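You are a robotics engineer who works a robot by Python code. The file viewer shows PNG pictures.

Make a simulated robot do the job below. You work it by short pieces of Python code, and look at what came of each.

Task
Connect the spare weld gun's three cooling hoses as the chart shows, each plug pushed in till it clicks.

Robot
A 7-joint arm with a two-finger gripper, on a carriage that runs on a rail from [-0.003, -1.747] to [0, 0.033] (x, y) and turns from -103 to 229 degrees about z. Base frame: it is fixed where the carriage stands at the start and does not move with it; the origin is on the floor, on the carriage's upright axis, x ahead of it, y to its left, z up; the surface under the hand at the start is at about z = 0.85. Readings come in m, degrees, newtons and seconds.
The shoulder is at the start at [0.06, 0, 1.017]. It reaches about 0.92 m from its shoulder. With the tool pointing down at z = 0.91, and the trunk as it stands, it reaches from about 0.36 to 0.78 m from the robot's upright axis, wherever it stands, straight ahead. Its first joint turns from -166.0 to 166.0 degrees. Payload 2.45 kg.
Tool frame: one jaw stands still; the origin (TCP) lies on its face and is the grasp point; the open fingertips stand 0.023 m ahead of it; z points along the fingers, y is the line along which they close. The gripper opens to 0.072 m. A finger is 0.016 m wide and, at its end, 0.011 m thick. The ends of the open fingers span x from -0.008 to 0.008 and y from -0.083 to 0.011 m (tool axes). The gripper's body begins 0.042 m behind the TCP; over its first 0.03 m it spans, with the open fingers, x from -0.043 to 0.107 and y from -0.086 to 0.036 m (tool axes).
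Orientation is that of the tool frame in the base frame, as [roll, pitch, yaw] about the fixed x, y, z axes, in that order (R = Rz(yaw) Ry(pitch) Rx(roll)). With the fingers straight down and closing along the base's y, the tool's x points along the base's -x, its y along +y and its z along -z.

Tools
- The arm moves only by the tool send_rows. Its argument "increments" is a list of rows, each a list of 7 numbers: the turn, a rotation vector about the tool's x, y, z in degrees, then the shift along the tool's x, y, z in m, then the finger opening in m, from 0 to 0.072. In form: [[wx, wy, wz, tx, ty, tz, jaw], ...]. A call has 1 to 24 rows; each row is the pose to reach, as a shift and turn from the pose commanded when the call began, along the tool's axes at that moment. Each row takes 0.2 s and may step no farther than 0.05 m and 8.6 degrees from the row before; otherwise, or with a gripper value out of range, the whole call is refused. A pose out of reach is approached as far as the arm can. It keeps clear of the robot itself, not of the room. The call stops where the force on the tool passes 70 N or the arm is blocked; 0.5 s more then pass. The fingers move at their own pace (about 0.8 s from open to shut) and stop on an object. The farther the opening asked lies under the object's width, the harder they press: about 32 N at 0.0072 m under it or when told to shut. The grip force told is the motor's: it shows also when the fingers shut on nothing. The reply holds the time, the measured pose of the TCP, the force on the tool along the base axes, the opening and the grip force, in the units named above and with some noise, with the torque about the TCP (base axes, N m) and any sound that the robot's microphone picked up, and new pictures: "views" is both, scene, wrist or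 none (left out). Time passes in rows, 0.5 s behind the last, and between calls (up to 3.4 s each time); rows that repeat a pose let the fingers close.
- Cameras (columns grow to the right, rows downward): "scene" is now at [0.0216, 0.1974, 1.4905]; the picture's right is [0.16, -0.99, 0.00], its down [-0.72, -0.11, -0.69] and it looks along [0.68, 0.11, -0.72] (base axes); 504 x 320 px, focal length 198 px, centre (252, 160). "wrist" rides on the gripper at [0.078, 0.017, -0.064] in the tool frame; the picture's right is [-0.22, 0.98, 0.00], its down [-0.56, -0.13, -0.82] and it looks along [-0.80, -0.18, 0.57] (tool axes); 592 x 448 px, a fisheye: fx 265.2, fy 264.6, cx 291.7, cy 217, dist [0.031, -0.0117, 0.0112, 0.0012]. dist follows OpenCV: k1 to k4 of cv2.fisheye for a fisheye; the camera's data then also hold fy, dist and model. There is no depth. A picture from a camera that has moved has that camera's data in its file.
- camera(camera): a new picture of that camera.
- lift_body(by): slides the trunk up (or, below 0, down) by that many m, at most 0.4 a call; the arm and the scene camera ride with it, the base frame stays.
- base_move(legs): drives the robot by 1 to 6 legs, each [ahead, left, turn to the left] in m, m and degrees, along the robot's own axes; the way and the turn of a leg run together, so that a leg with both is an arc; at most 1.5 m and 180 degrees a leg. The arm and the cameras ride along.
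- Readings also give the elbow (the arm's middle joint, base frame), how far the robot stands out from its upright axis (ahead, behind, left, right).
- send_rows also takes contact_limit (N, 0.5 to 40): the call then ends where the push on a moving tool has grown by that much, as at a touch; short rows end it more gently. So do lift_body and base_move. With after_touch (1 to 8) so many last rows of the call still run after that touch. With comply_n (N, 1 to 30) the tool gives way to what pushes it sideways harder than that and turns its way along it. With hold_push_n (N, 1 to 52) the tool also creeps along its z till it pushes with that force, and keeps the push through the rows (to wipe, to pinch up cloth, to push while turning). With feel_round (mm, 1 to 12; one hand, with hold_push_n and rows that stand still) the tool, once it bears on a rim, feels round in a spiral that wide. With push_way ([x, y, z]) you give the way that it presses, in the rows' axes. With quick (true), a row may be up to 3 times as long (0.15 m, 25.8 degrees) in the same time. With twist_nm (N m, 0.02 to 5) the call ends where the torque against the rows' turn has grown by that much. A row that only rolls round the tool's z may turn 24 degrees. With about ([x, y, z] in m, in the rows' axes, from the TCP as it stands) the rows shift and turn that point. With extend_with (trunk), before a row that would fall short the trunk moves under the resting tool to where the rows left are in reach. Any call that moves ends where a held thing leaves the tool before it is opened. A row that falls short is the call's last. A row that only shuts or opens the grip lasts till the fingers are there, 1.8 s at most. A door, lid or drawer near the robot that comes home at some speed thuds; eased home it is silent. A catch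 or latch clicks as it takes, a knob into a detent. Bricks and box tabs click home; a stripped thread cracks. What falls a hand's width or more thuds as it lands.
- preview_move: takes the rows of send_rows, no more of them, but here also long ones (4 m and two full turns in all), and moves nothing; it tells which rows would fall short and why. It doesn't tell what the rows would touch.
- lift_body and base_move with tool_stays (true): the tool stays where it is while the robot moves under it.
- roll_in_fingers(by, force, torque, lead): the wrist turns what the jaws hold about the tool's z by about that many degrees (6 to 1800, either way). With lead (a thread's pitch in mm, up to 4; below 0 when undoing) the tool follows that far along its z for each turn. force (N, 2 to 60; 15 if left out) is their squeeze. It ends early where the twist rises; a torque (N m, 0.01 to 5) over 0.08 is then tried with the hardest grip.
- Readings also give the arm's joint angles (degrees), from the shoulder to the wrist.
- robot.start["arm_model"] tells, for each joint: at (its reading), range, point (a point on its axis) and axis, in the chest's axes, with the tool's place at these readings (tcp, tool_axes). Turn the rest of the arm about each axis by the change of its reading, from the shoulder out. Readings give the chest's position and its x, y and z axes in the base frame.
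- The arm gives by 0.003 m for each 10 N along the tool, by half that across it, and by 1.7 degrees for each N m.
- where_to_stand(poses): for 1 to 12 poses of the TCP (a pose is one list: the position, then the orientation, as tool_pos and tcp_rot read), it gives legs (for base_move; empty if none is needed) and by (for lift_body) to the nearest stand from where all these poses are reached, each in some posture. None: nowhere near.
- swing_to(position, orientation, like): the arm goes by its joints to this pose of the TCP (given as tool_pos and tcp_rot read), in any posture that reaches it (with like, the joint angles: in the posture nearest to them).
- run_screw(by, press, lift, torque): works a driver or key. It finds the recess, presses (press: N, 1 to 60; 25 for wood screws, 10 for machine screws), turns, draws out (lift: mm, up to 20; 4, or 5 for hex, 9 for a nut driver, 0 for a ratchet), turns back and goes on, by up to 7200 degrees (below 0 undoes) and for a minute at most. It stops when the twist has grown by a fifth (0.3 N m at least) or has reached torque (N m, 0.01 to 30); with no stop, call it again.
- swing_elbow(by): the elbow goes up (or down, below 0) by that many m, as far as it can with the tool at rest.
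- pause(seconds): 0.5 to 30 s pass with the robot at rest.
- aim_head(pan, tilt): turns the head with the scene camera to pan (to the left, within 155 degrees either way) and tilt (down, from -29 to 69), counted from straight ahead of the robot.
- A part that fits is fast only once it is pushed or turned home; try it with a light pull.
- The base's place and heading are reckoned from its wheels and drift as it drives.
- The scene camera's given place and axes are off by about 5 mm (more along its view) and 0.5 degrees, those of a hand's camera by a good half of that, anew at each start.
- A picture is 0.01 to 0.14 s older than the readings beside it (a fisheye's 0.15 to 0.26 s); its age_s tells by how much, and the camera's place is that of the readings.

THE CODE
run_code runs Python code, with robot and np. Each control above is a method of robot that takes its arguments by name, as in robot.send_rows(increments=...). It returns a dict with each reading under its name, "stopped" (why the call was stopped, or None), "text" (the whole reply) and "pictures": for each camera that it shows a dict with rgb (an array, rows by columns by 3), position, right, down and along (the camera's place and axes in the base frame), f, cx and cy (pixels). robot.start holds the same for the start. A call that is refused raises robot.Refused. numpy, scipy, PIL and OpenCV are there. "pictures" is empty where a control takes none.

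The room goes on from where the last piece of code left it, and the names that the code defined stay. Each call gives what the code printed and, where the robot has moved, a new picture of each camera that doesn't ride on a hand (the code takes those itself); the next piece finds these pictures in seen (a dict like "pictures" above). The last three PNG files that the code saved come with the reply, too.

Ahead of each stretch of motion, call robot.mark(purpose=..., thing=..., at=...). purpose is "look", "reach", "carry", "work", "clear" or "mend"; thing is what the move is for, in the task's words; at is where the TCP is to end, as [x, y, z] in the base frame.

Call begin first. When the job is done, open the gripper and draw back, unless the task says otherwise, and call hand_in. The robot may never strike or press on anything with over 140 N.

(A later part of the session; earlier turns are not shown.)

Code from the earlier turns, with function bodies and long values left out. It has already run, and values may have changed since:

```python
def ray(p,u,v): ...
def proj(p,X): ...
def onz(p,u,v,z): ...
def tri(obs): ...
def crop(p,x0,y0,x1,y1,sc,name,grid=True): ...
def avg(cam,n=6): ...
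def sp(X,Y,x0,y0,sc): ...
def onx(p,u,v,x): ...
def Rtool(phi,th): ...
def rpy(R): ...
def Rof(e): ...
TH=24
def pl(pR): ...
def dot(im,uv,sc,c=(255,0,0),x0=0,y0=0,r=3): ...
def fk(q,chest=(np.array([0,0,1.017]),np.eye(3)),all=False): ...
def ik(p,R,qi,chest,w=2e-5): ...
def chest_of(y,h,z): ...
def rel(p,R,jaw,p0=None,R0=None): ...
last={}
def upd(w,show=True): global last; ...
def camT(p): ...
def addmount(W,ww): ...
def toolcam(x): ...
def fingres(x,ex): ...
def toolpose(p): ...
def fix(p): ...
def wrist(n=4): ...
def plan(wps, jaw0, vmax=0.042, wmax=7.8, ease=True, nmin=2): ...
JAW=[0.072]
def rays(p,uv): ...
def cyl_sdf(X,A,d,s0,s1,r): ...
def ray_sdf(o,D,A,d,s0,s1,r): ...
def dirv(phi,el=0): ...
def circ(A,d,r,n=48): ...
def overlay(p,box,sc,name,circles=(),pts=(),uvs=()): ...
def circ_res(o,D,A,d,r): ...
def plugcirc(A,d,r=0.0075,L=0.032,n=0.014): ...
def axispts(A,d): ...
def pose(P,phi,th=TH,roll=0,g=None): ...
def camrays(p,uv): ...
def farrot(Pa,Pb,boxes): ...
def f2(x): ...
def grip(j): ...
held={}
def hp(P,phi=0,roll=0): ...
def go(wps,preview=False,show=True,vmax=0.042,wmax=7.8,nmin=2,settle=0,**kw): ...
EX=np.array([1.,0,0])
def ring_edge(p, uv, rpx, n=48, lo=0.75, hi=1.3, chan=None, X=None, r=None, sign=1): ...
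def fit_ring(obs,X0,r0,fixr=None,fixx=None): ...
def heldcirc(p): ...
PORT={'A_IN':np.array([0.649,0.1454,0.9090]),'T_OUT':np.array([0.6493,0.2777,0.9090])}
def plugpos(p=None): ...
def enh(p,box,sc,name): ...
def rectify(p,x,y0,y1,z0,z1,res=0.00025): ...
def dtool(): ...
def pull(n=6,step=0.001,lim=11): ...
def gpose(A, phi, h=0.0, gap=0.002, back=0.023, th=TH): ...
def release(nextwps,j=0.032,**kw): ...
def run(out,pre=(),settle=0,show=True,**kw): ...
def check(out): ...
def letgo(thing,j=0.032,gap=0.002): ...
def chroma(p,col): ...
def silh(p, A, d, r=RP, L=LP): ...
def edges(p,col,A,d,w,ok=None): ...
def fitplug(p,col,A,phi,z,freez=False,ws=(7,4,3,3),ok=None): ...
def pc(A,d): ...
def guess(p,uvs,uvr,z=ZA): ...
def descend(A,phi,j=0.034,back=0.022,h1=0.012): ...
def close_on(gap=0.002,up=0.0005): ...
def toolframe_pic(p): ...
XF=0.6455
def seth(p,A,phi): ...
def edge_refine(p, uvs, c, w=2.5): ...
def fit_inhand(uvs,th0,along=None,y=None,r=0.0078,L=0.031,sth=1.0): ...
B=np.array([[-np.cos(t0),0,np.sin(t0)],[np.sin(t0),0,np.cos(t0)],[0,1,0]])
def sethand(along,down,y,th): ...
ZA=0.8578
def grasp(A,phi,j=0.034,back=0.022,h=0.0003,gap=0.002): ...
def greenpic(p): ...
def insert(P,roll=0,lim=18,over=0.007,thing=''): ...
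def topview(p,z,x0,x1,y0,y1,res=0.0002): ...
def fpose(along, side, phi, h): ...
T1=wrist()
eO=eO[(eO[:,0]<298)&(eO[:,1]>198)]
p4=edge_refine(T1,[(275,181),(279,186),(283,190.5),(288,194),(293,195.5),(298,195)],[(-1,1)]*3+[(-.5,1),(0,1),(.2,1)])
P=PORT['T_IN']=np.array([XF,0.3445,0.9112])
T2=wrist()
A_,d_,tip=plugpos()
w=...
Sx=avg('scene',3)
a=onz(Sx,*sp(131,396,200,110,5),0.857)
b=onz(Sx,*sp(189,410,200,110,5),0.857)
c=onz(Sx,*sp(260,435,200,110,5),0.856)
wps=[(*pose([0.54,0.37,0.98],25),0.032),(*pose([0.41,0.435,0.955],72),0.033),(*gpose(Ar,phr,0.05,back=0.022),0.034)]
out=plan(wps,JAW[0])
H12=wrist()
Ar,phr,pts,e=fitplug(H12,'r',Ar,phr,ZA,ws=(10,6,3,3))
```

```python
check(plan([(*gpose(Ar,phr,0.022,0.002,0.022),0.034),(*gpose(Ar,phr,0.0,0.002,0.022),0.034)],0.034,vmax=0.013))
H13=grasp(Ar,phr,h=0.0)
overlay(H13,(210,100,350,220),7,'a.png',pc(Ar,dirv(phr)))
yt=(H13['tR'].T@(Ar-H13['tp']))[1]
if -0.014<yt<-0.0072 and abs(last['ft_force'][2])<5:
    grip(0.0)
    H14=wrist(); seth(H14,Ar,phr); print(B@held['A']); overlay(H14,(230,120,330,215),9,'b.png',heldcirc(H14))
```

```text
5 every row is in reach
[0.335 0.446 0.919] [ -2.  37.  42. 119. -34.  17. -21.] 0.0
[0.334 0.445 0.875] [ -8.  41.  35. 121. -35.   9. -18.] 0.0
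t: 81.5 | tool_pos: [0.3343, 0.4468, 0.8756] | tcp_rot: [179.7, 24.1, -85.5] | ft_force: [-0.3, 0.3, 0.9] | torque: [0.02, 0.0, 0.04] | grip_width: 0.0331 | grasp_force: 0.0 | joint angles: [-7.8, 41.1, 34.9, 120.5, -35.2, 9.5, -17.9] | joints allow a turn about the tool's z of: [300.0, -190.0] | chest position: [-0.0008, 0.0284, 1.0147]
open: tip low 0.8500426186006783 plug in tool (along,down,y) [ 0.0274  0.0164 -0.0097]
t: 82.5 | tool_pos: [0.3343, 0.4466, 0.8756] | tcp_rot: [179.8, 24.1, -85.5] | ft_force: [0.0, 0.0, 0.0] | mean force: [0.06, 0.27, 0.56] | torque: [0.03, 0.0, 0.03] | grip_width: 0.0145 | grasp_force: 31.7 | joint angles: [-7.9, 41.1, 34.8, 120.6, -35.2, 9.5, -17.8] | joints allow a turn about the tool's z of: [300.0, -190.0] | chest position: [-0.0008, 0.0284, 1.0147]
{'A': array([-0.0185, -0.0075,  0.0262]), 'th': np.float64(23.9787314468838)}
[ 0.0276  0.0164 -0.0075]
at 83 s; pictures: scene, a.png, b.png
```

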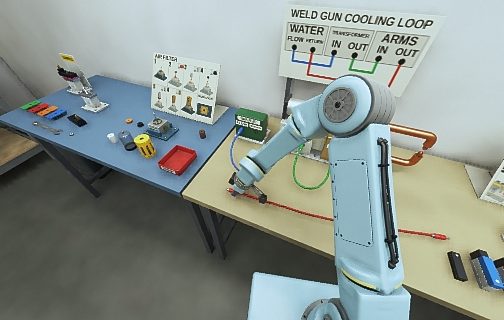

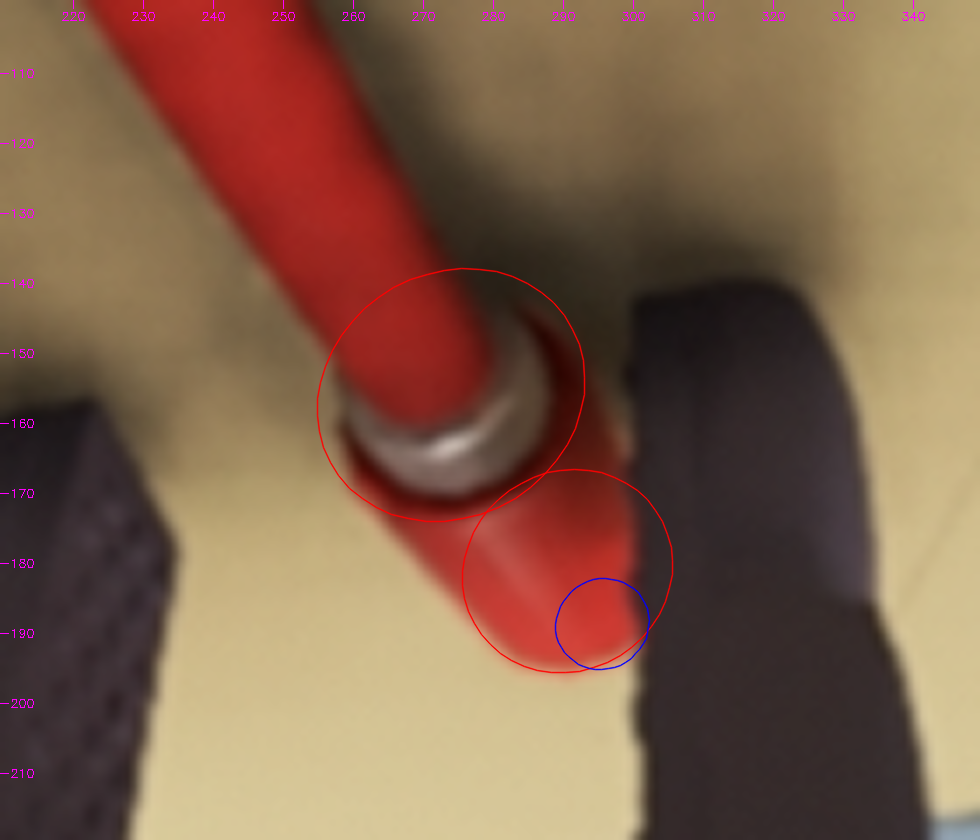

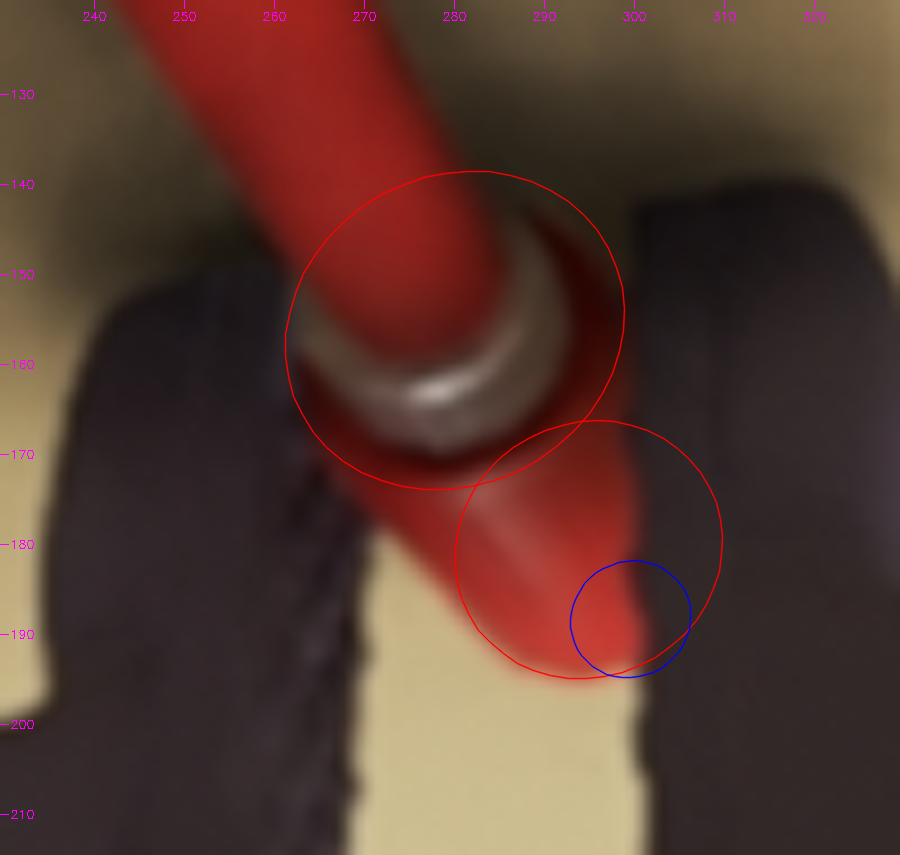

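```python
sethand(0.0282,0.0166,-0.0077,24.0)
P=PORT['RET']=np.array([XF,0.4954,0.9111]); ROLL=4
wps=[(*hp([0.346,0.478,0.90],92),0),(*hp([0.42,0.50,0.97],62,1),0),(*hp([0.53,0.50,0.965],20,3),0),(*hp([0.592,0.496,0.922],2,ROLL),0),(*hp(P+[-0.034,0,0],0,ROLL),0)]
out=plan(wps,0.0,vmax=0.035); check(out)
robot.mark(purpose='carry',thing='red hose plug to WATER RETURN',at=[float(x) for x in hp(P,0,ROLL)[0]])
run(out,settle=2)
R1=wrist(); A_,d_,tip=plugpos(); print(A_-P,d_)
crop(R1,0,0,592,448,2,'a.png')
eO=ring_edge(greenpic(R1),None,None,n=96,X=P,r=0.012,lo=0.75,hi=1.25); eO=eO[(eO[:,0]<298)&(eO[:,1]>198)]; print('RET',fit_ring([(R1,eO)],P,0.012,fixx=XF,fixr=0.012))
p5=edge_refine(R1,[(275,181),(279,186),(283,190.5),(288,194),(293,195.5),(298,195)],[(-1,1)]*3+[(-.5,1),(0,1),(.2,1)])
print(fit_inhand(p5,24.0,along=(0.0285,0.001),r=0.0076,sth=0.5))
Fb=dict(R1);Fb['rgb']=np.clip(R1['rgb'].astype(float)*2,0,255).astype(np.uint8)
overlay(Fb,(230,120,350,240),9,'b.png',heldcirc(R1)+[(P,EX,0.012,(0,255,255)),(P,EX,0.0042,(0,255,255))],uvs=np.vstack([eO,p5]))
Sx=avg('scene',3);crop(Sx,200,110,460,260,5,'c.png')
```

```text
14 every row is in reach
[0.336 0.448 0.896] [ -6.  39.  38. 120. -34.  13. -19.] 0.0
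[0.395 0.477 0.986] [-13.  31.  29. 108. -28.  27.  -1.] 0.0
[0.47  0.493 0.984] [-28.  35.   9.  95. -30.  33.  27.] 0.0
[0.57  0.502 0.935] [-33.  50.  -4.  74. -29.  44.  46.] 0.0
[0.583 0.502 0.928] [-32.  52.  -4.  71. -29.  45.  46.] 0.0
t: 85.8 | tool_pos: [0.5847, 0.5026, 0.931] | tcp_rot: [175.1, 24.5, 178.2] | ft_force: [-0.7, -0.2, -0.2] | mean force: [0.54, -0.08, -0.99] | torque: [0.01, -0.04, 0.01] | grip_width: 0.0145 | grasp_force: 31.9 | joint angles: [-32.1, 51.2, -4.9, 71.9, -28.0, 43.5, 45.7] | joints allow a turn about the tool's z of: [190.0, -230.0] | chest position: [-0.0008, 0.0285, 1.0145]
[-0.0337 -0.0002  0.0022] [1.     0.0034 0.0067]
RET (array([0.6455, 0.4962, 0.9103, 0.012 ]), np.float64(0.06921243490734356))
(array([ 0.0285,  0.0165, -0.0076, 24.0008]), array([-0.0193, -0.0076,  0.0267]), array([-0.4,  0.9, -0.7,  0.1,  0.2, -0.3,  0. ,  0. ]))
at 86 s; pictures: scene, a.png, b.png, c.png
```

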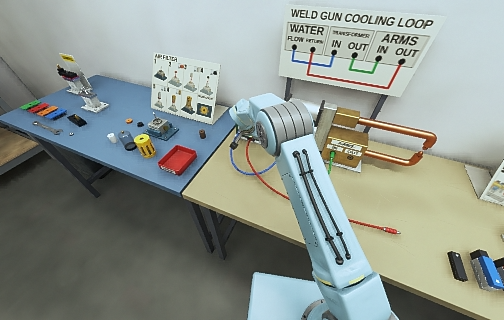

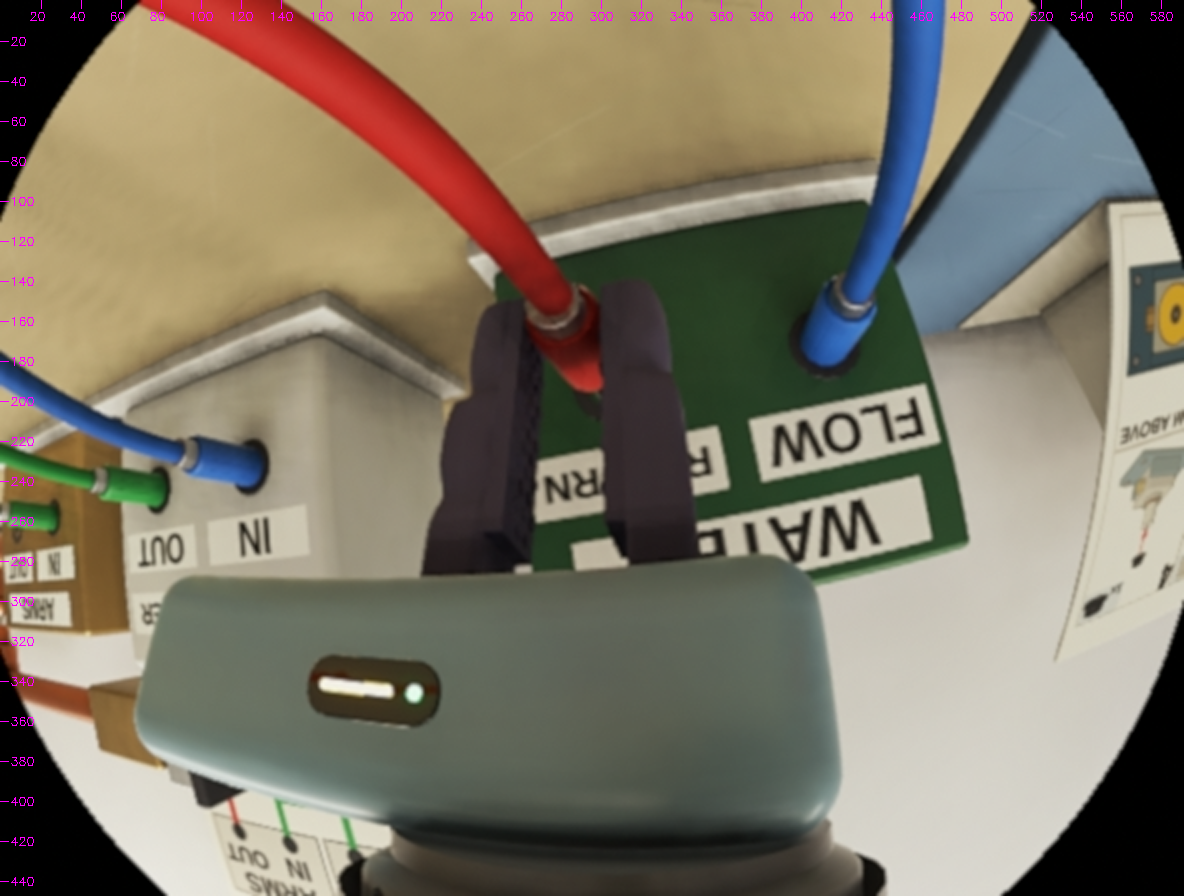

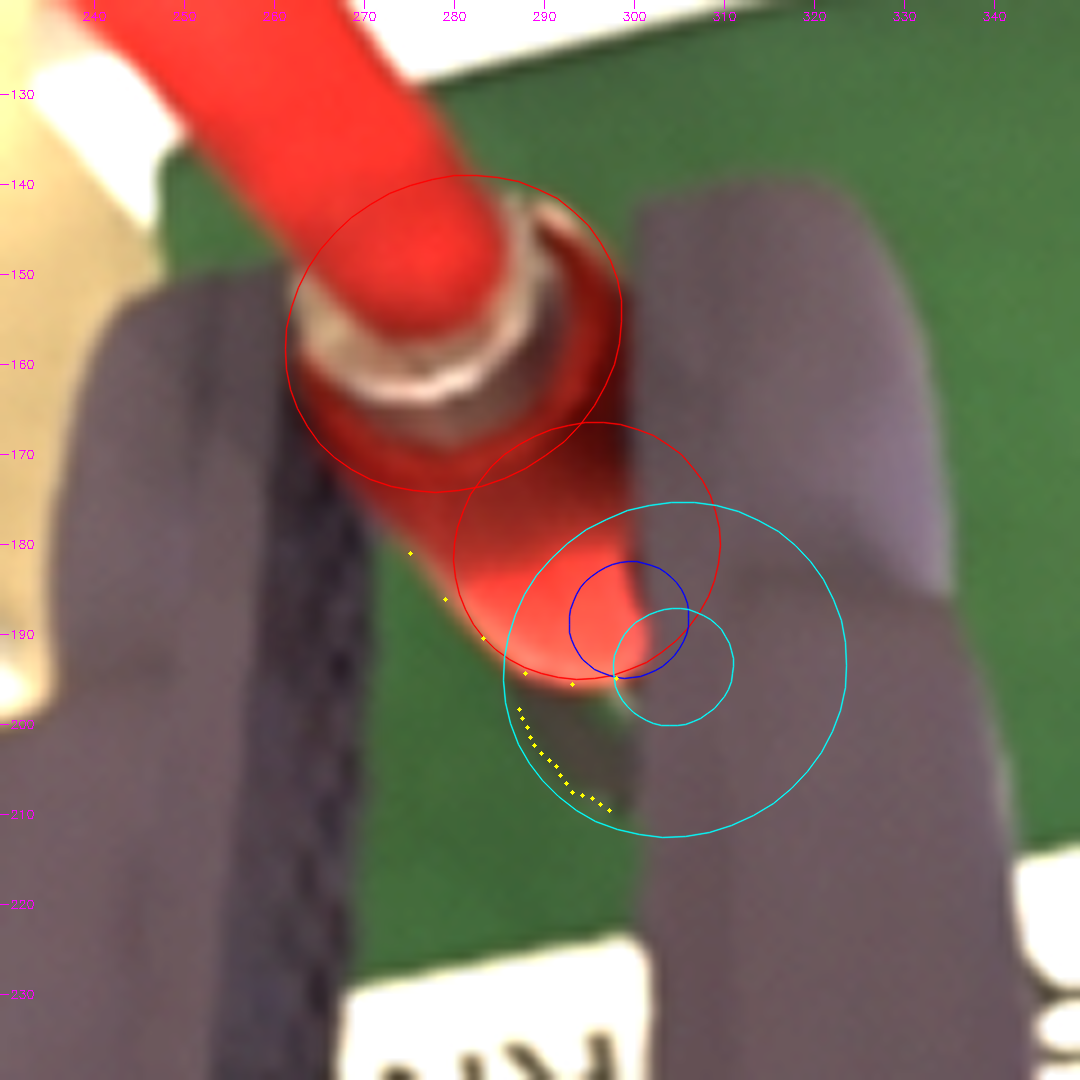

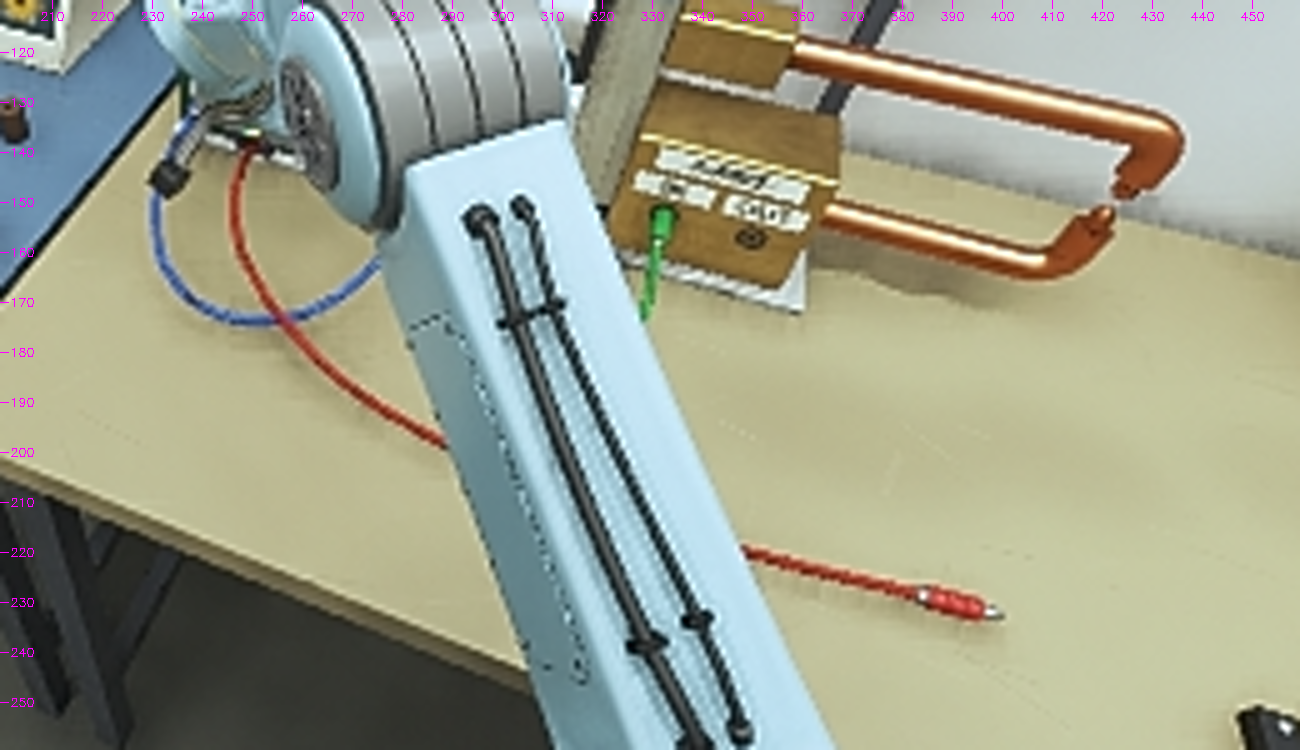

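```python
eF=ring_edge(greenpic(R1),None,None,n=96,X=PORT['FLOW'],r=0.012,lo=0.82,hi=1.22); eF=eF[eF[:,1]>166]
xf,e=fit_ring([(R1,eF)],PORT['FLOW'],0.012,fixx=XF,fixr=0.012); print('FLOW',xf,e,len(eF))
Pm=0.5*(xf[:3]-[0,0.070,0])+0.5*np.array([XF,0.4962,0.9103]); print(Pm)
if np.linalg.norm(xf[:3]-[0,0.07,0]-Pm)<0.0008:
    sethand(0.0285,0.0168,-0.0078,24.0); P=PORT['RET']=Pm
    w=insert(P,ROLL,thing='red hose plug into WATER RETURN')
    R2=wrist(); A_,d_,tip=plugpos(); print('shoulder-port',A_-P,d_)
    if 'snap' in w['text'] and abs((A_-P)[0])<0.004:
        w=pull(); R3=wrist(); print('moved',R3['tp']-R2['tp'],'seated',B@(R3['tR'].T@(P-R3['tp'])))
    Rl=wrist();Fb=dict(Rl);Fb['rgb']=np.clip(Rl['rgb'].astype(float)*2,0,255).astype(np.uint8)
    overlay(Fb,(230,120,350,240),7,'a.png',heldcirc(Rl)+[(P,EX,0.012,(0,255,255))])
    Sx=avg('scene',3);crop(Sx,200,110,460,260,5,'b.png')
```

```text
FLOW [0.6455 0.565  0.9102 0.012 ] 0.2639769308285462 56
[0.6455 0.4956 0.9103]
t: 89.3 | tool_pos: [0.6154, 0.5042, 0.9275] | tcp_rot: [175.2, 23.7, 177.7] | ft_force: [-2.9, -1.3, -0.2] | torque: [-0.04, 0.13, -0.04] | grip_width: 0.0145 | grasp_force: 31.1 | joint angles: [-29.4, 55.4, -3.7, 63.2, -27.9, 49.1, 40.7] | joints allow a turn about the tool's z of: [180.0, -230.0] | chest position: [-0.001, 0.0284, 1.0145] | heard: snap | stopped in row 14: the force on the tool changed by as much as was asked; the commanded pose now lies on the row's line, as far along as the tool got
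STOPPED stopped in row 14: the force on the tool changed by as much as was asked; the commanded pose now lies on the row's line, as far along as the tool got
shoulder-port [-0.0009  0.0014  0.0003] [ 1.     -0.0074 -0.0059]
t: 91.3 | tool_pos: [0.6151, 0.5037, 0.9273] | tcp_rot: [175.2, 24.2, 178.1] | ft_force: [3.3, -0.9, -0.4] | torque: [0.0, -0.01, 0.02] | grip_width: 0.0145 | grasp_force: 31.6 | joint angles: [-29.5, 55.0, -3.9, 64.1, -27.8, 47.7, 41.1] | joints allow a turn about the tool's z of: [180.0, -230.0] | chest position: [-0.0006, 0.0284, 1.0145] | stopped in row 6: the force on the tool changed by as much as was asked; the commanded pose now lies on the row's line, as far along as the tool got
moved [-0.0018 -0.0016 -0.0004] seated [ 0.031   0.0169 -0.0079]
at 91 s; pictures: scene, a.png, b.png
```

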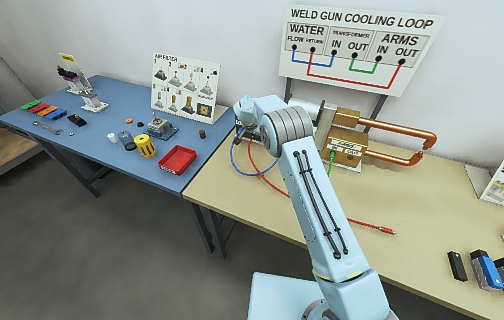

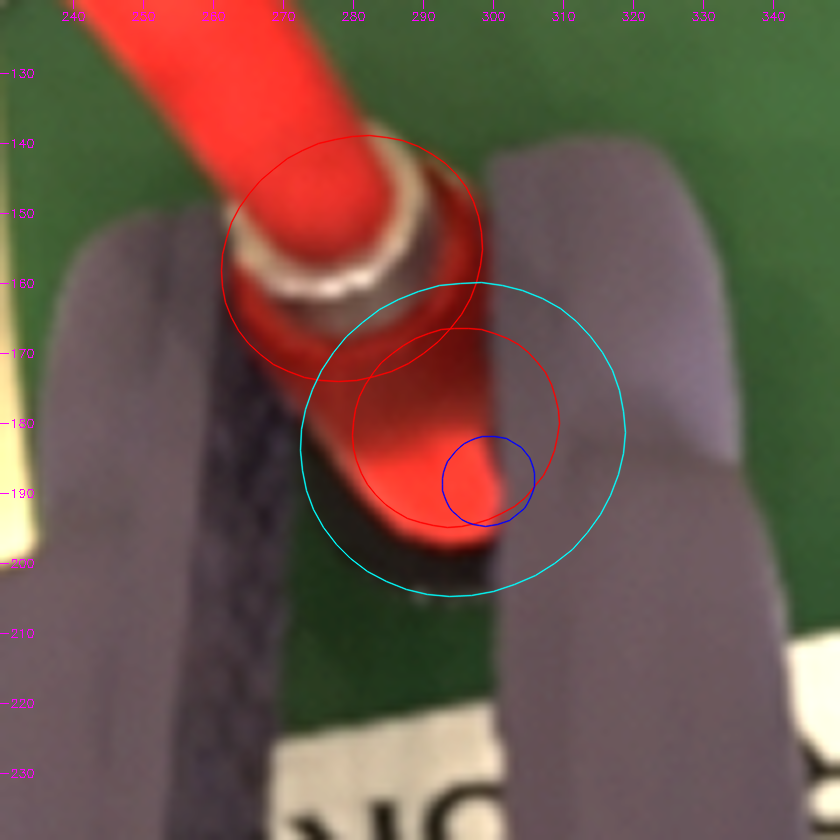

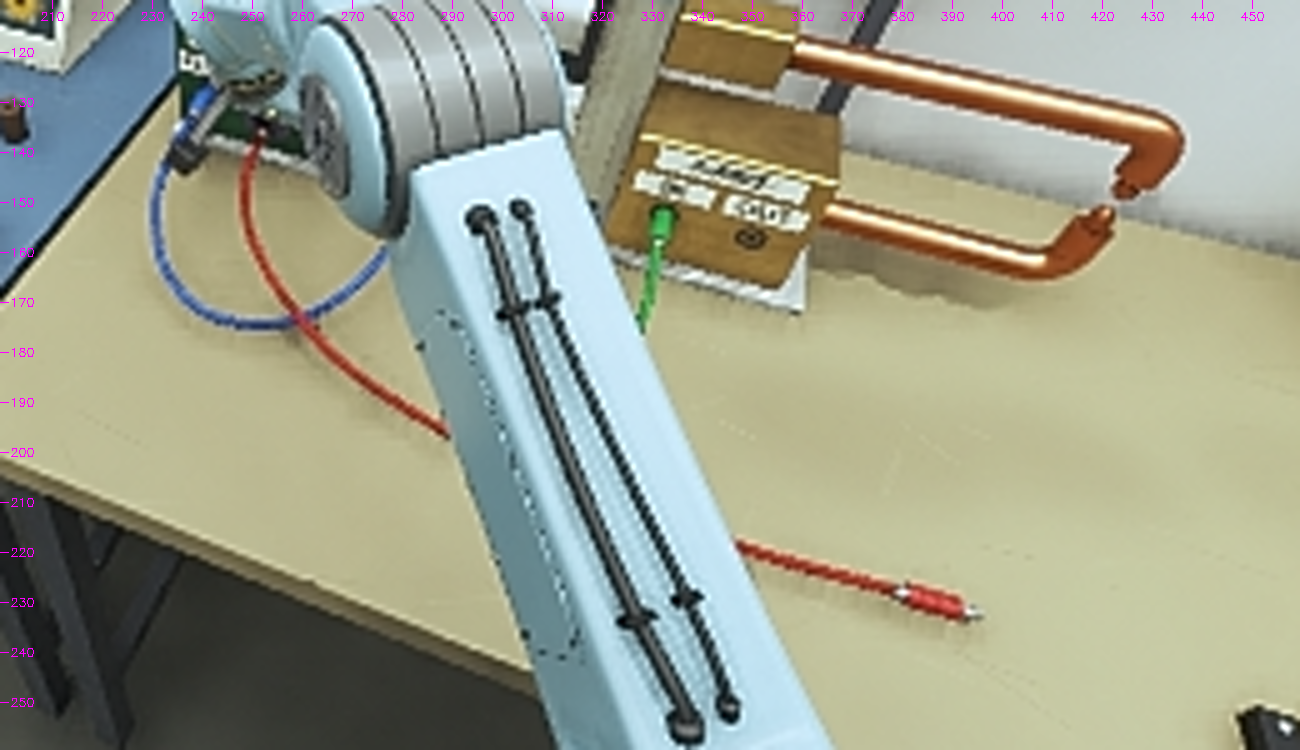

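```python
a=onz(Sx,*sp(984,616,200,110,5),0.857);b=onz(Sx,*sp(901,594,200,110,5),0.857);c=onz(Sx,*sp(820,570,200,110,5),0.856);print(a,b,c)
Ar2=a+(b-a)*0.28+[-0.002,-0.008,0];Ar2[2]=ZA; phr2=np.degrees(np.arctan2(*(a-c)[[1,0]])); print(Ar2,phr2)
letgo('red hose plug in WATER RETURN',j=0.030)
robot.mark(purpose='reach',thing='red hose, free plug',at=[float(x) for x in gpose(Ar2,phr2)[0]])
wps=[(*pose([0.56,0.43,0.99],-12,TH,3),0.032),(*pose([0.46,0.16,0.985],-58),0.033),(*gpose(Ar2,phr2,0.05,back=0.022),0.034)]
out=plan(wps,JAW[0]); check(out)
run(out,settle=2)
H15=wrist()
Ar2,phr2,pts,e=fitplug(H15,'r',Ar2,phr2,ZA,ws=(12,7,3,3)); print(Ar2,phr2,len(pts),e)
crop(H15,0,0,592,448,2,'a.png'); overlay(H15,(220,0,380,170),6,'b.png',pc(Ar2,dirv(phr2)),uvs=pts)
```

```text
[ 0.4105 -0.0946  0.857 ] [ 0.4048 -0.045   0.857 ] [0.4018 0.0046 0.856 ]
[ 0.4069 -0.0887  0.8578] -85.00522952249422
t: 92.8 | tool_pos: [0.5962, 0.5024, 0.968] | tcp_rot: [175.2, 24.3, 178.2] | ft_force: [-0.7, 0.4, -1.1] | torque: [0.02, -0.03, -0.01] | grip_width: 0.0303 | grasp_force: 0.0 | joint angles: [-31.0, 50.1, -4.3, 67.1, -28.2, 50.2, 40.6] | joints allow a turn about the tool's z of: [190.0, -230.0] | chest position: [-0.0007, 0.0286, 1.0144]
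15 every row is in reach
[0.583 0.484 0.984] [-32.  46.  -6.  71. -28.  51.  44.] 0.0
[0.51  0.332 1.007] [-39.  30. -20. 101. -30.  48.  69.] 0.0
[0.459 0.157 1.002] [-38.  21. -33. 121. -32.  46.  85.] 0.0
[ 0.422 -0.009  0.949] [-22.  24. -40. 134. -28.  28.  90.] 0.0
[ 0.414 -0.058  0.925] [-13.  28. -40. 135. -25.  22.  90.] 0.0
t: 96.5 | tool_pos: [0.4151, -0.0575, 0.9266] | tcp_rot: [179.7, 24.0, 95.3] | ft_force: [0.3, -0.3, -0.7] | mean force: [0.23, -0.11, -0.01] | torque: [0.01, 0.0, -0.01] | grip_width: 0.0327 | grasp_force: 0.2 | joint angles: [-13.9, 27.6, -41.0, 134.9, -23.4, 21.3, 88.3] | joints allow a turn about the tool's z of: [240.0, -300.0] | chest position: [-0.0008, 0.0284, 1.0145]
[ 0.4041 -0.0881  0.8578] -85.71552185383715 57 0.062326742023707804
at 97 s; pictures: scene, a.png, b.png
```

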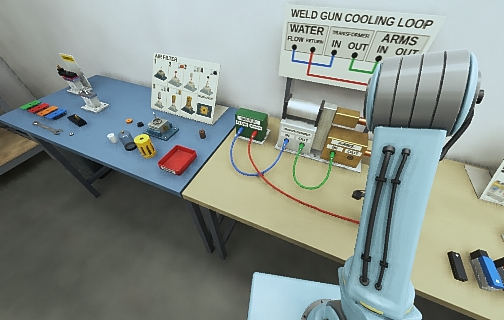

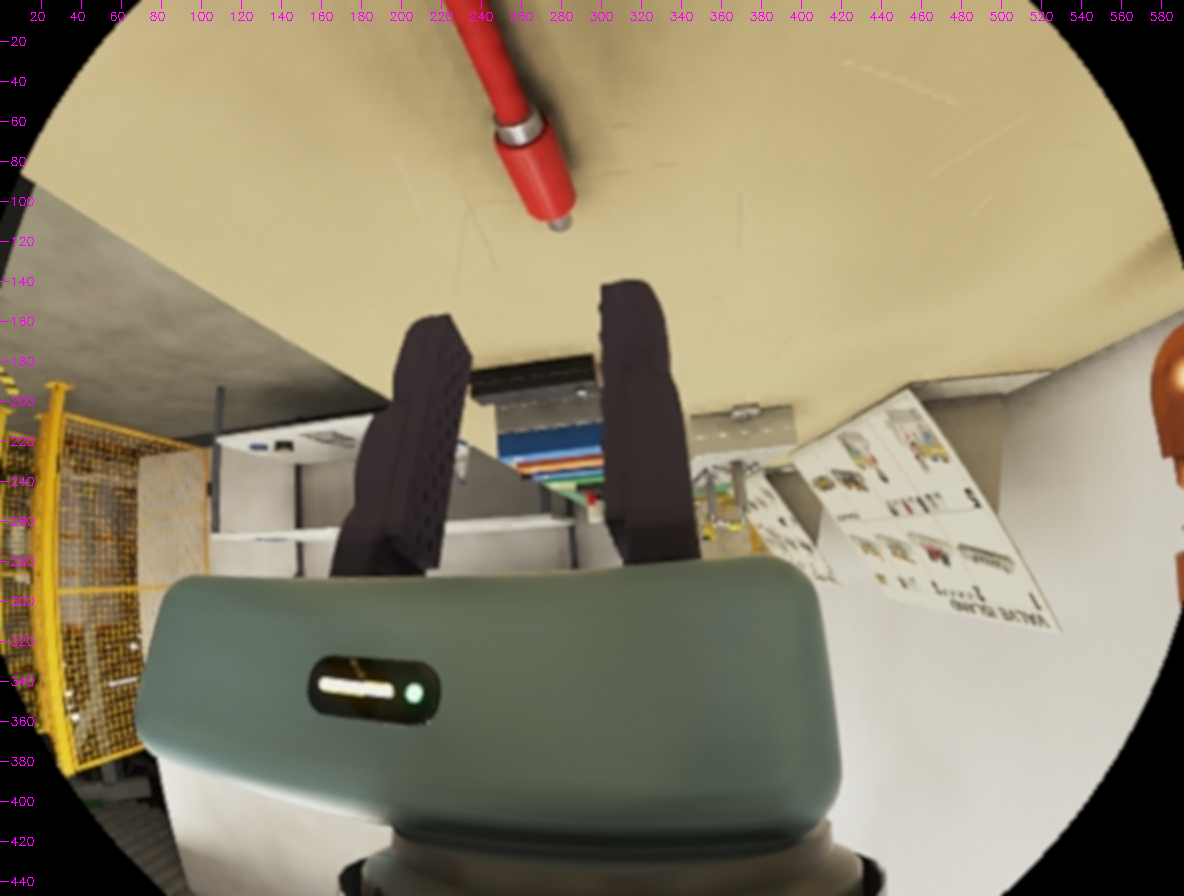

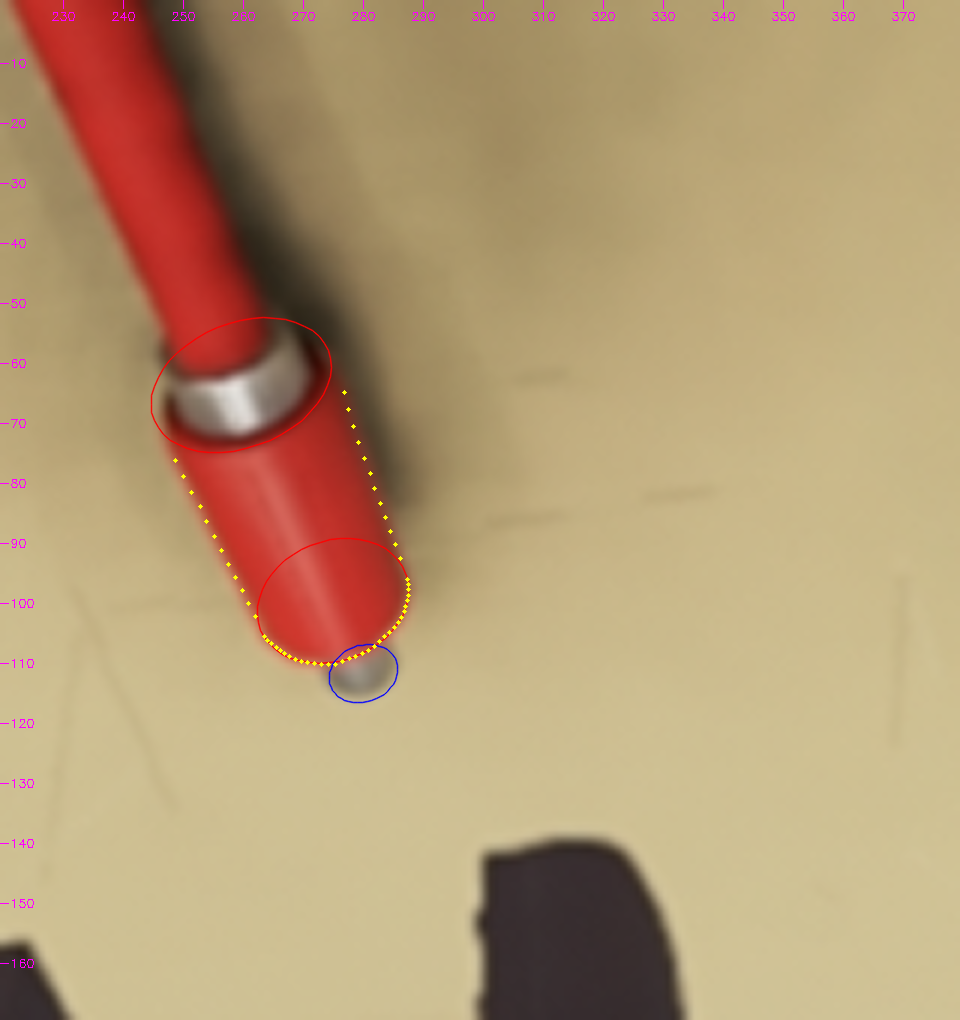

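```python
check(plan([(*gpose(Ar2,phr2,0.022,0.002,0.022),0.034),(*gpose(Ar2,phr2,0.0,0.002,0.022),0.034)],0.034,vmax=0.013))
H16=grasp(Ar2,phr2,h=0.0002)
overlay(H16,(210,100,350,220),7,'a.png',pc(Ar2,dirv(phr2)))
yt=(H16['tR'].T@(Ar2-H16['tp']))[1]
if -0.014<yt<-0.0072 and abs(last['ft_force'][2])<5:
    grip(0.0)
    H17=wrist(); seth(H17,Ar2,phr2); print(B@held['A']); overlay(H17,(230,120,330,215),9,'b.png',heldcirc(H17))
```

```text
5 every row is in reach
[ 0.414 -0.057  0.92 ] [-14.  29. -40. 135. -23.  20.  89.] 0.0
[ 0.411 -0.058  0.875] [-11.  36. -38. 136. -19.  12.  93.] 0.0
t: 97.9 | tool_pos: [0.4092, -0.0588, 0.8741] | tcp_rot: [-179.9, 24.4, 94.5] | ft_force: [-0.2, -0.2, 3.4] | torque: [0.02, -0.06, 0.01] | grip_width: 0.0327 | grasp_force: 0.2 | joint angles: [-10.9, 36.2, -38.1, 136.6, -18.2, 11.1, 92.3] | joints allow a turn about the tool's z of: [190.0, -310.0] | chest position: [-0.0009, 0.0285, 1.0146]
open: tip low 0.8509657704954978 plug in tool (along,down,y) [ 0.0298  0.0176 -0.0083]
t: 98.7 | tool_pos: [0.409, -0.0587, 0.8741] | tcp_rot: [-179.9, 24.3, 94.1] | ft_force: [-0.1, 0.1, 4.4] | mean force: [-0.24, -0.25, 3.87] | torque: [-0.06, 0.03, -0.02] | grip_width: 0.0145 | grasp_force: 31.3 | joint angles: [-11.0, 36.2, -38.2, 136.6, -18.0, 11.2, 92.4] | joints allow a turn about the tool's z of: [190.0, -310.0] | chest position: [-0.0009, 0.0284, 1.0145]
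{'A': array([-0.0194, -0.0075,  0.028 ]), 'th': np.float64(24.18478973928468)}
[ 0.0291  0.0177 -0.0075]
at 99 s; pictures: scene, a.png, b.png
```

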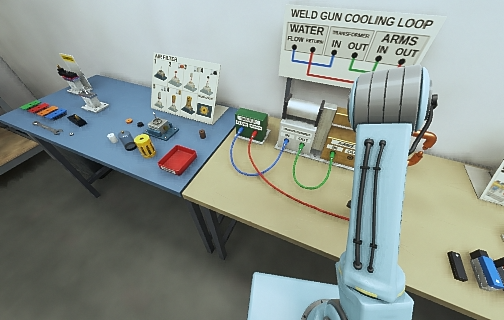

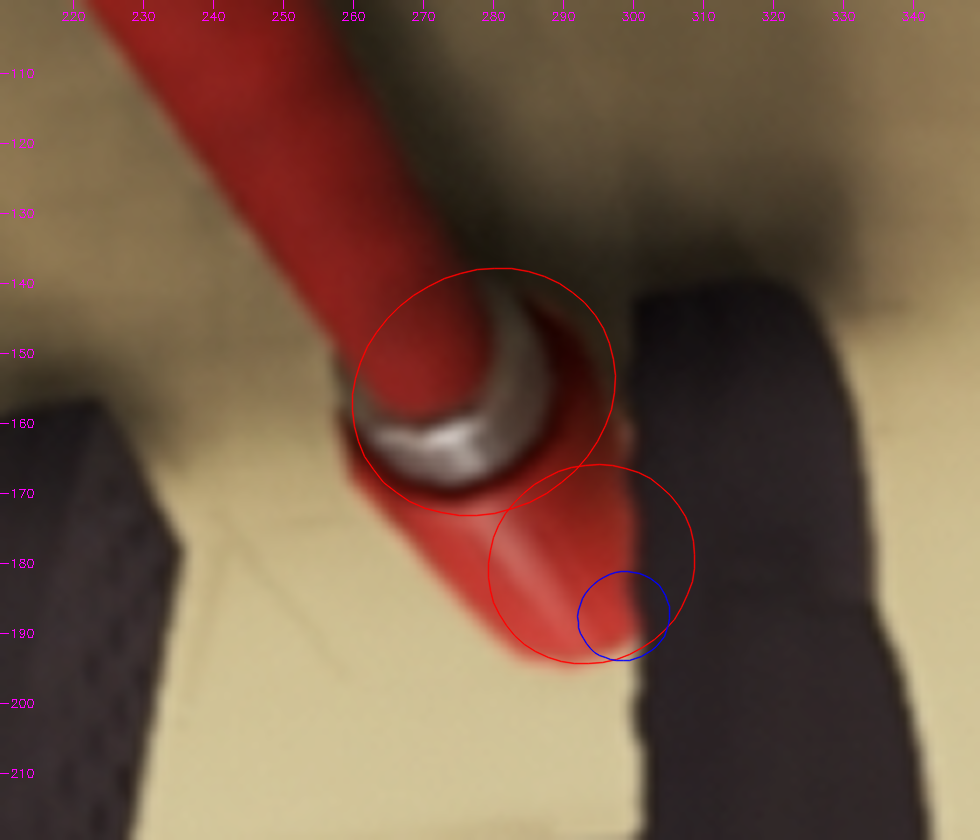

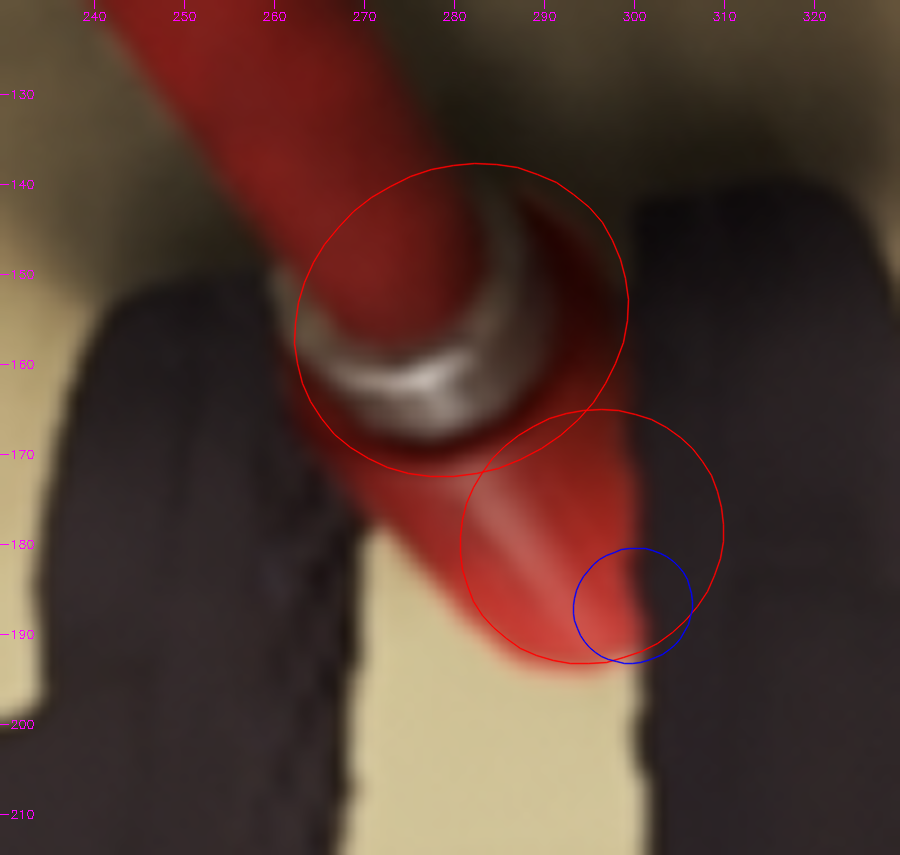

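```python
sethand(0.0272,0.0167,-0.0077,24.2)
P=PORT['A_OUT']=np.array([XF,0.0757,0.9110])
wps=[(*hp([0.412,-0.085,0.90],-84),0),(*hp([0.48,-0.035,0.97],-58),0),(*hp([0.56,0.045,0.96],-20),0),(*hp([0.598,0.073,0.922],-3),0),(*hp(P+[-0.033,0,0]),0)]
out=plan(wps,0.0,vmax=0.035); check(out)
ch=(np.array(last['chest position']),np.array(last['chest axes']).T);q=np.array(last['joint angles']);qq=[]
for o_ in out: q,_,_=ik(o_[0],o_[1],q,ch);qq.append(q)
qq=np.array(qq);print('j6',qq[:,5].round(0),'max step',np.abs(np.diff(qq,axis=0)).max(0).round(0))
if qq[:,5].min()>8:
    robot.mark(purpose='carry',thing='red hose plug to ARMS OUT',at=[float(x) for x in hp(P)[0]])
    run(out,settle=2)
    Q1=wrist(); A_,d_,tip=plugpos(); print(A_-P,d_)
    crop(Q1,0,0,592,448,2,'a.png')
    eO=ring_edge(Q1,None,None,n=96,X=P,r=0.0117,lo=0.75,hi=1.25); eO=eO[(eO[:,0]<298)&(eO[:,1]>198)]; print('A_OUT',fit_ring([(Q1,eO)],P,0.012,fixx=XF,fixr=0.0117))
    eI=ring_edge(Q1,None,None,n=96,X=P+[0,0.0695,0],r=0.0117,lo=0.82,hi=1.22); eI=eI[eI[:,1]>176]; print('A_IN',fit_ring([(Q1,eI)],P+[0,.07,0],0.012,fixx=XF,fixr=0.0117))
    p6=edge_refine(Q1,[(275,181),(279,185.5),(283,189.5),(288,193),(293,194.5),(298,194)],[(-1,1)]*3+[(-.5,1),(0,1),(.2,1)])
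    print(fit_inhand(p6,24.2,along=(0.0272,0.001),r=0.0076,sth=0.5))
    overlay(Q1,(230,120,440,240),6,'b.png',heldcirc(Q1)+[(P,EX,0.0117,(0,255,255))],uvs=np.vstack([eO,eI,p6]))
```

```text
13 every row is in reach
[ 0.413 -0.058  0.897] [-12.  33. -39. 136. -20.  16.  90.] 0.0
[ 0.474 -0.006  0.987] [-15.  20. -34. 127. -30.  28.  69.] 0.0
[0.529 0.054 0.979] [ -3.  21. -15. 122. -27.  20.  45.] 0.0
[0.585 0.083 0.928] [ 14.  31.   5. 115. -28.  12.  25.] 0.0
j6 [16. 21. 25. 28. 28. 26. 24. 22. 20. 18. 15. 12. 12.] max step [5. 5. 6. 3. 4. 5. 7.]
t: 101.9 | tool_pos: [0.5836, 0.0821, 0.9271] | tcp_rot: [179.9, 24.0, -179.8] | ft_force: [0.8, -0.1, -0.5] | mean force: [-0.37, 0.34, -0.83] | torque: [-0.02, 0.0, -0.04] | grip_width: 0.0145 | grasp_force: 31.5 | joint angles: [14.3, 31.4, 5.2, 115.2, -28.0, 12.1, 24.9] | joints allow a turn about the tool's z of: [250.0, -230.0] | chest position: [-0.0007, 0.0284, 1.0144]
[-0.0341 -0.0009 -0.001 ] [ 1.      0.0023 -0.0045]
A_OUT (array([0.6455, 0.0755, 0.9107, 0.0117]), np.float64(0.07440141653998478))
A_IN (array([0.6455, 0.1451, 0.9108, 0.0117]), np.float64(0.1320170290548522))
(array([ 0.0272,  0.0166, -0.0074, 24.0149]), array([-0.0181, -0.0074,  0.0262]), array([ 0.1, -1.8,  1.7, -0.1,  0.1, -0.1, -0.4, -0. ]))
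at 102 s; pictures: scene, a.png, b.png
```

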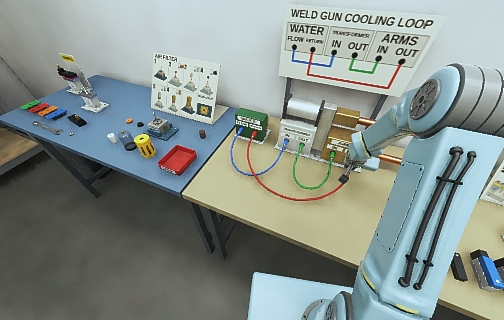

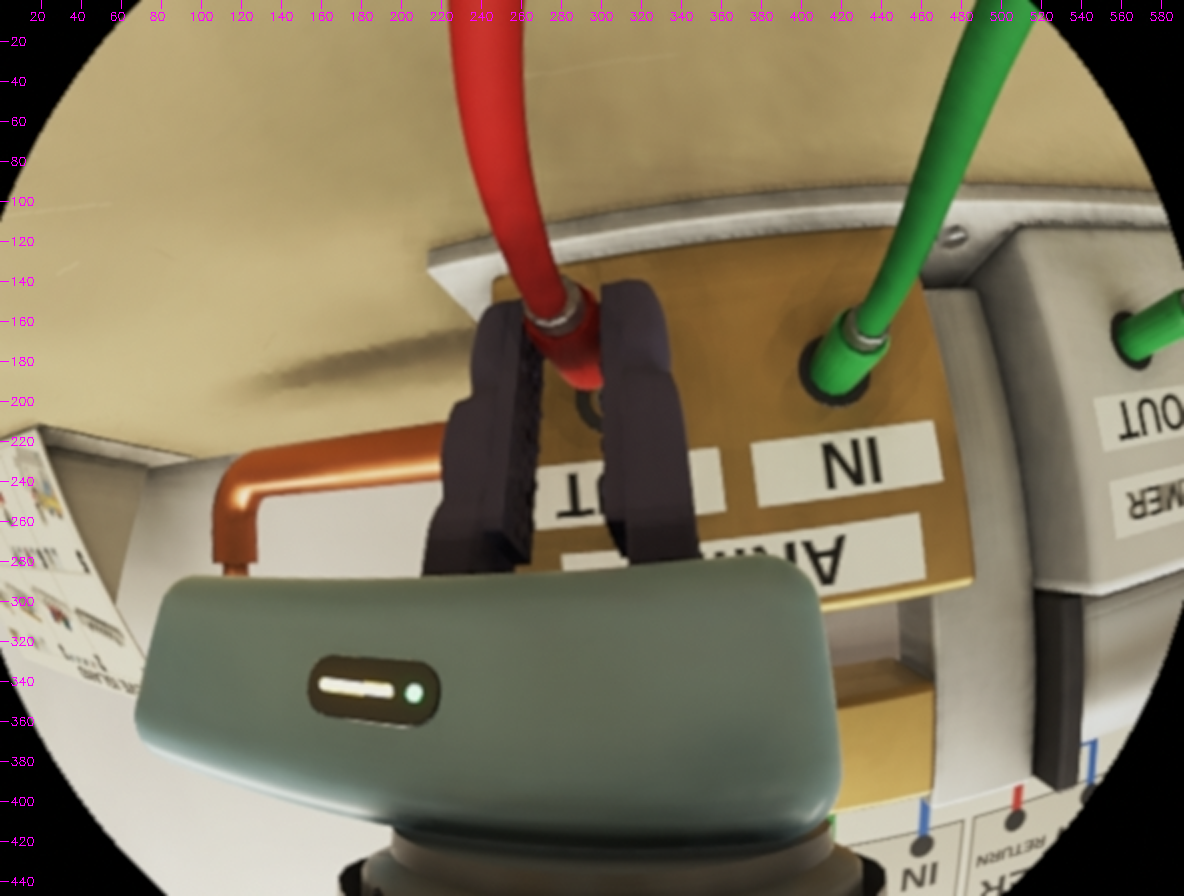

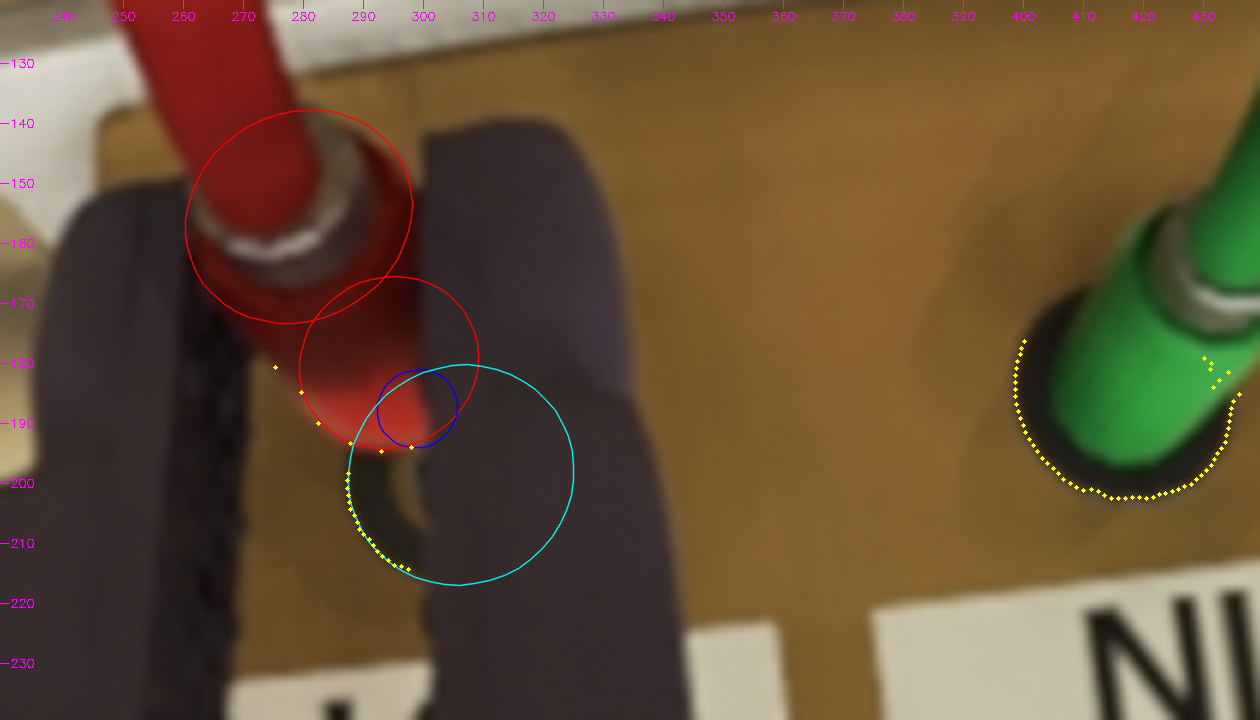

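```python
sethand(0.0272,0.0168,-0.0077,24.1); P=PORT['A_OUT']=np.array([XF,0.0754,0.9108])
w=insert(P,0,thing='red hose plug into ARMS OUT')
Q2=wrist(); A_,d_,tip=plugpos(); print('shoulder-port',A_-P,d_)
if 'snap' in w['text'] and abs((A_-P)[0])<0.004:
    w=pull(); Q3=wrist(); print('moved',Q3['tp']-Q2['tp'],'seated',B@(Q3['tR'].T@(P-Q3['tp'])))
Rl=wrist();Fb=dict(Rl);Fb['rgb']=np.clip(Rl['rgb'].astype(float)*1.6,0,255).astype(np.uint8)
overlay(Fb,(230,120,350,240),7,'a.png',heldcirc(Rl)+[(P,EX,0.0117,(0,255,255))])
```

```text
t: 105.4 | tool_pos: [0.6176, 0.0832, 0.9278] | tcp_rot: [-180.0, 23.3, 180.0] | ft_force: [-4.1, 1.7, 2.6] | torque: [0.02, 0.06, -0.02] | grip_width: 0.0145 | grasp_force: 31.7 | joint angles: [16.0, 34.7, 7.7, 107.9, -28.0, 18.0, 21.4] | joints allow a turn about the tool's z of: [250.0, -220.0] | chest position: [-0.0011, 0.0285, 1.0144] | heard: snap | stopped in row 14: the force on the tool changed by as much as was asked; the commanded pose now lies on the row's line, as far along as the tool got
STOPPED stopped in row 14: the force on the tool changed by as much as was asked; the commanded pose now lies on the row's line, as far along as the tool got
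shoulder-port [-0.001   0.0006 -0.0009] [ 0.9999 -0.005  -0.0161]
t: 107.4 | tool_pos: [0.6161, 0.0838, 0.9259] | tcp_rot: [180.0, 24.7, -179.7] | ft_force: [-0.5, 0.5, 1.1] | torque: [-0.02, -0.01, -0.03] | grip_width: 0.0145 | grasp_force: 31.3 | joint angles: [15.3, 34.4, 6.6, 109.0, -28.0, 15.3, 22.5] | joints allow a turn about the tool's z of: [250.0, -220.0] | chest position: [-0.0008, 0.0284, 1.0144] | stopped in row 6: the force on the tool changed by as much as was asked; the commanded pose now lies on the row's line, as far along as the tool got
moved [-0.0021 -0.0004  0.0002] seated [ 0.0298  0.0168 -0.0082]
at 107 s; pictures: scene, a.png
```

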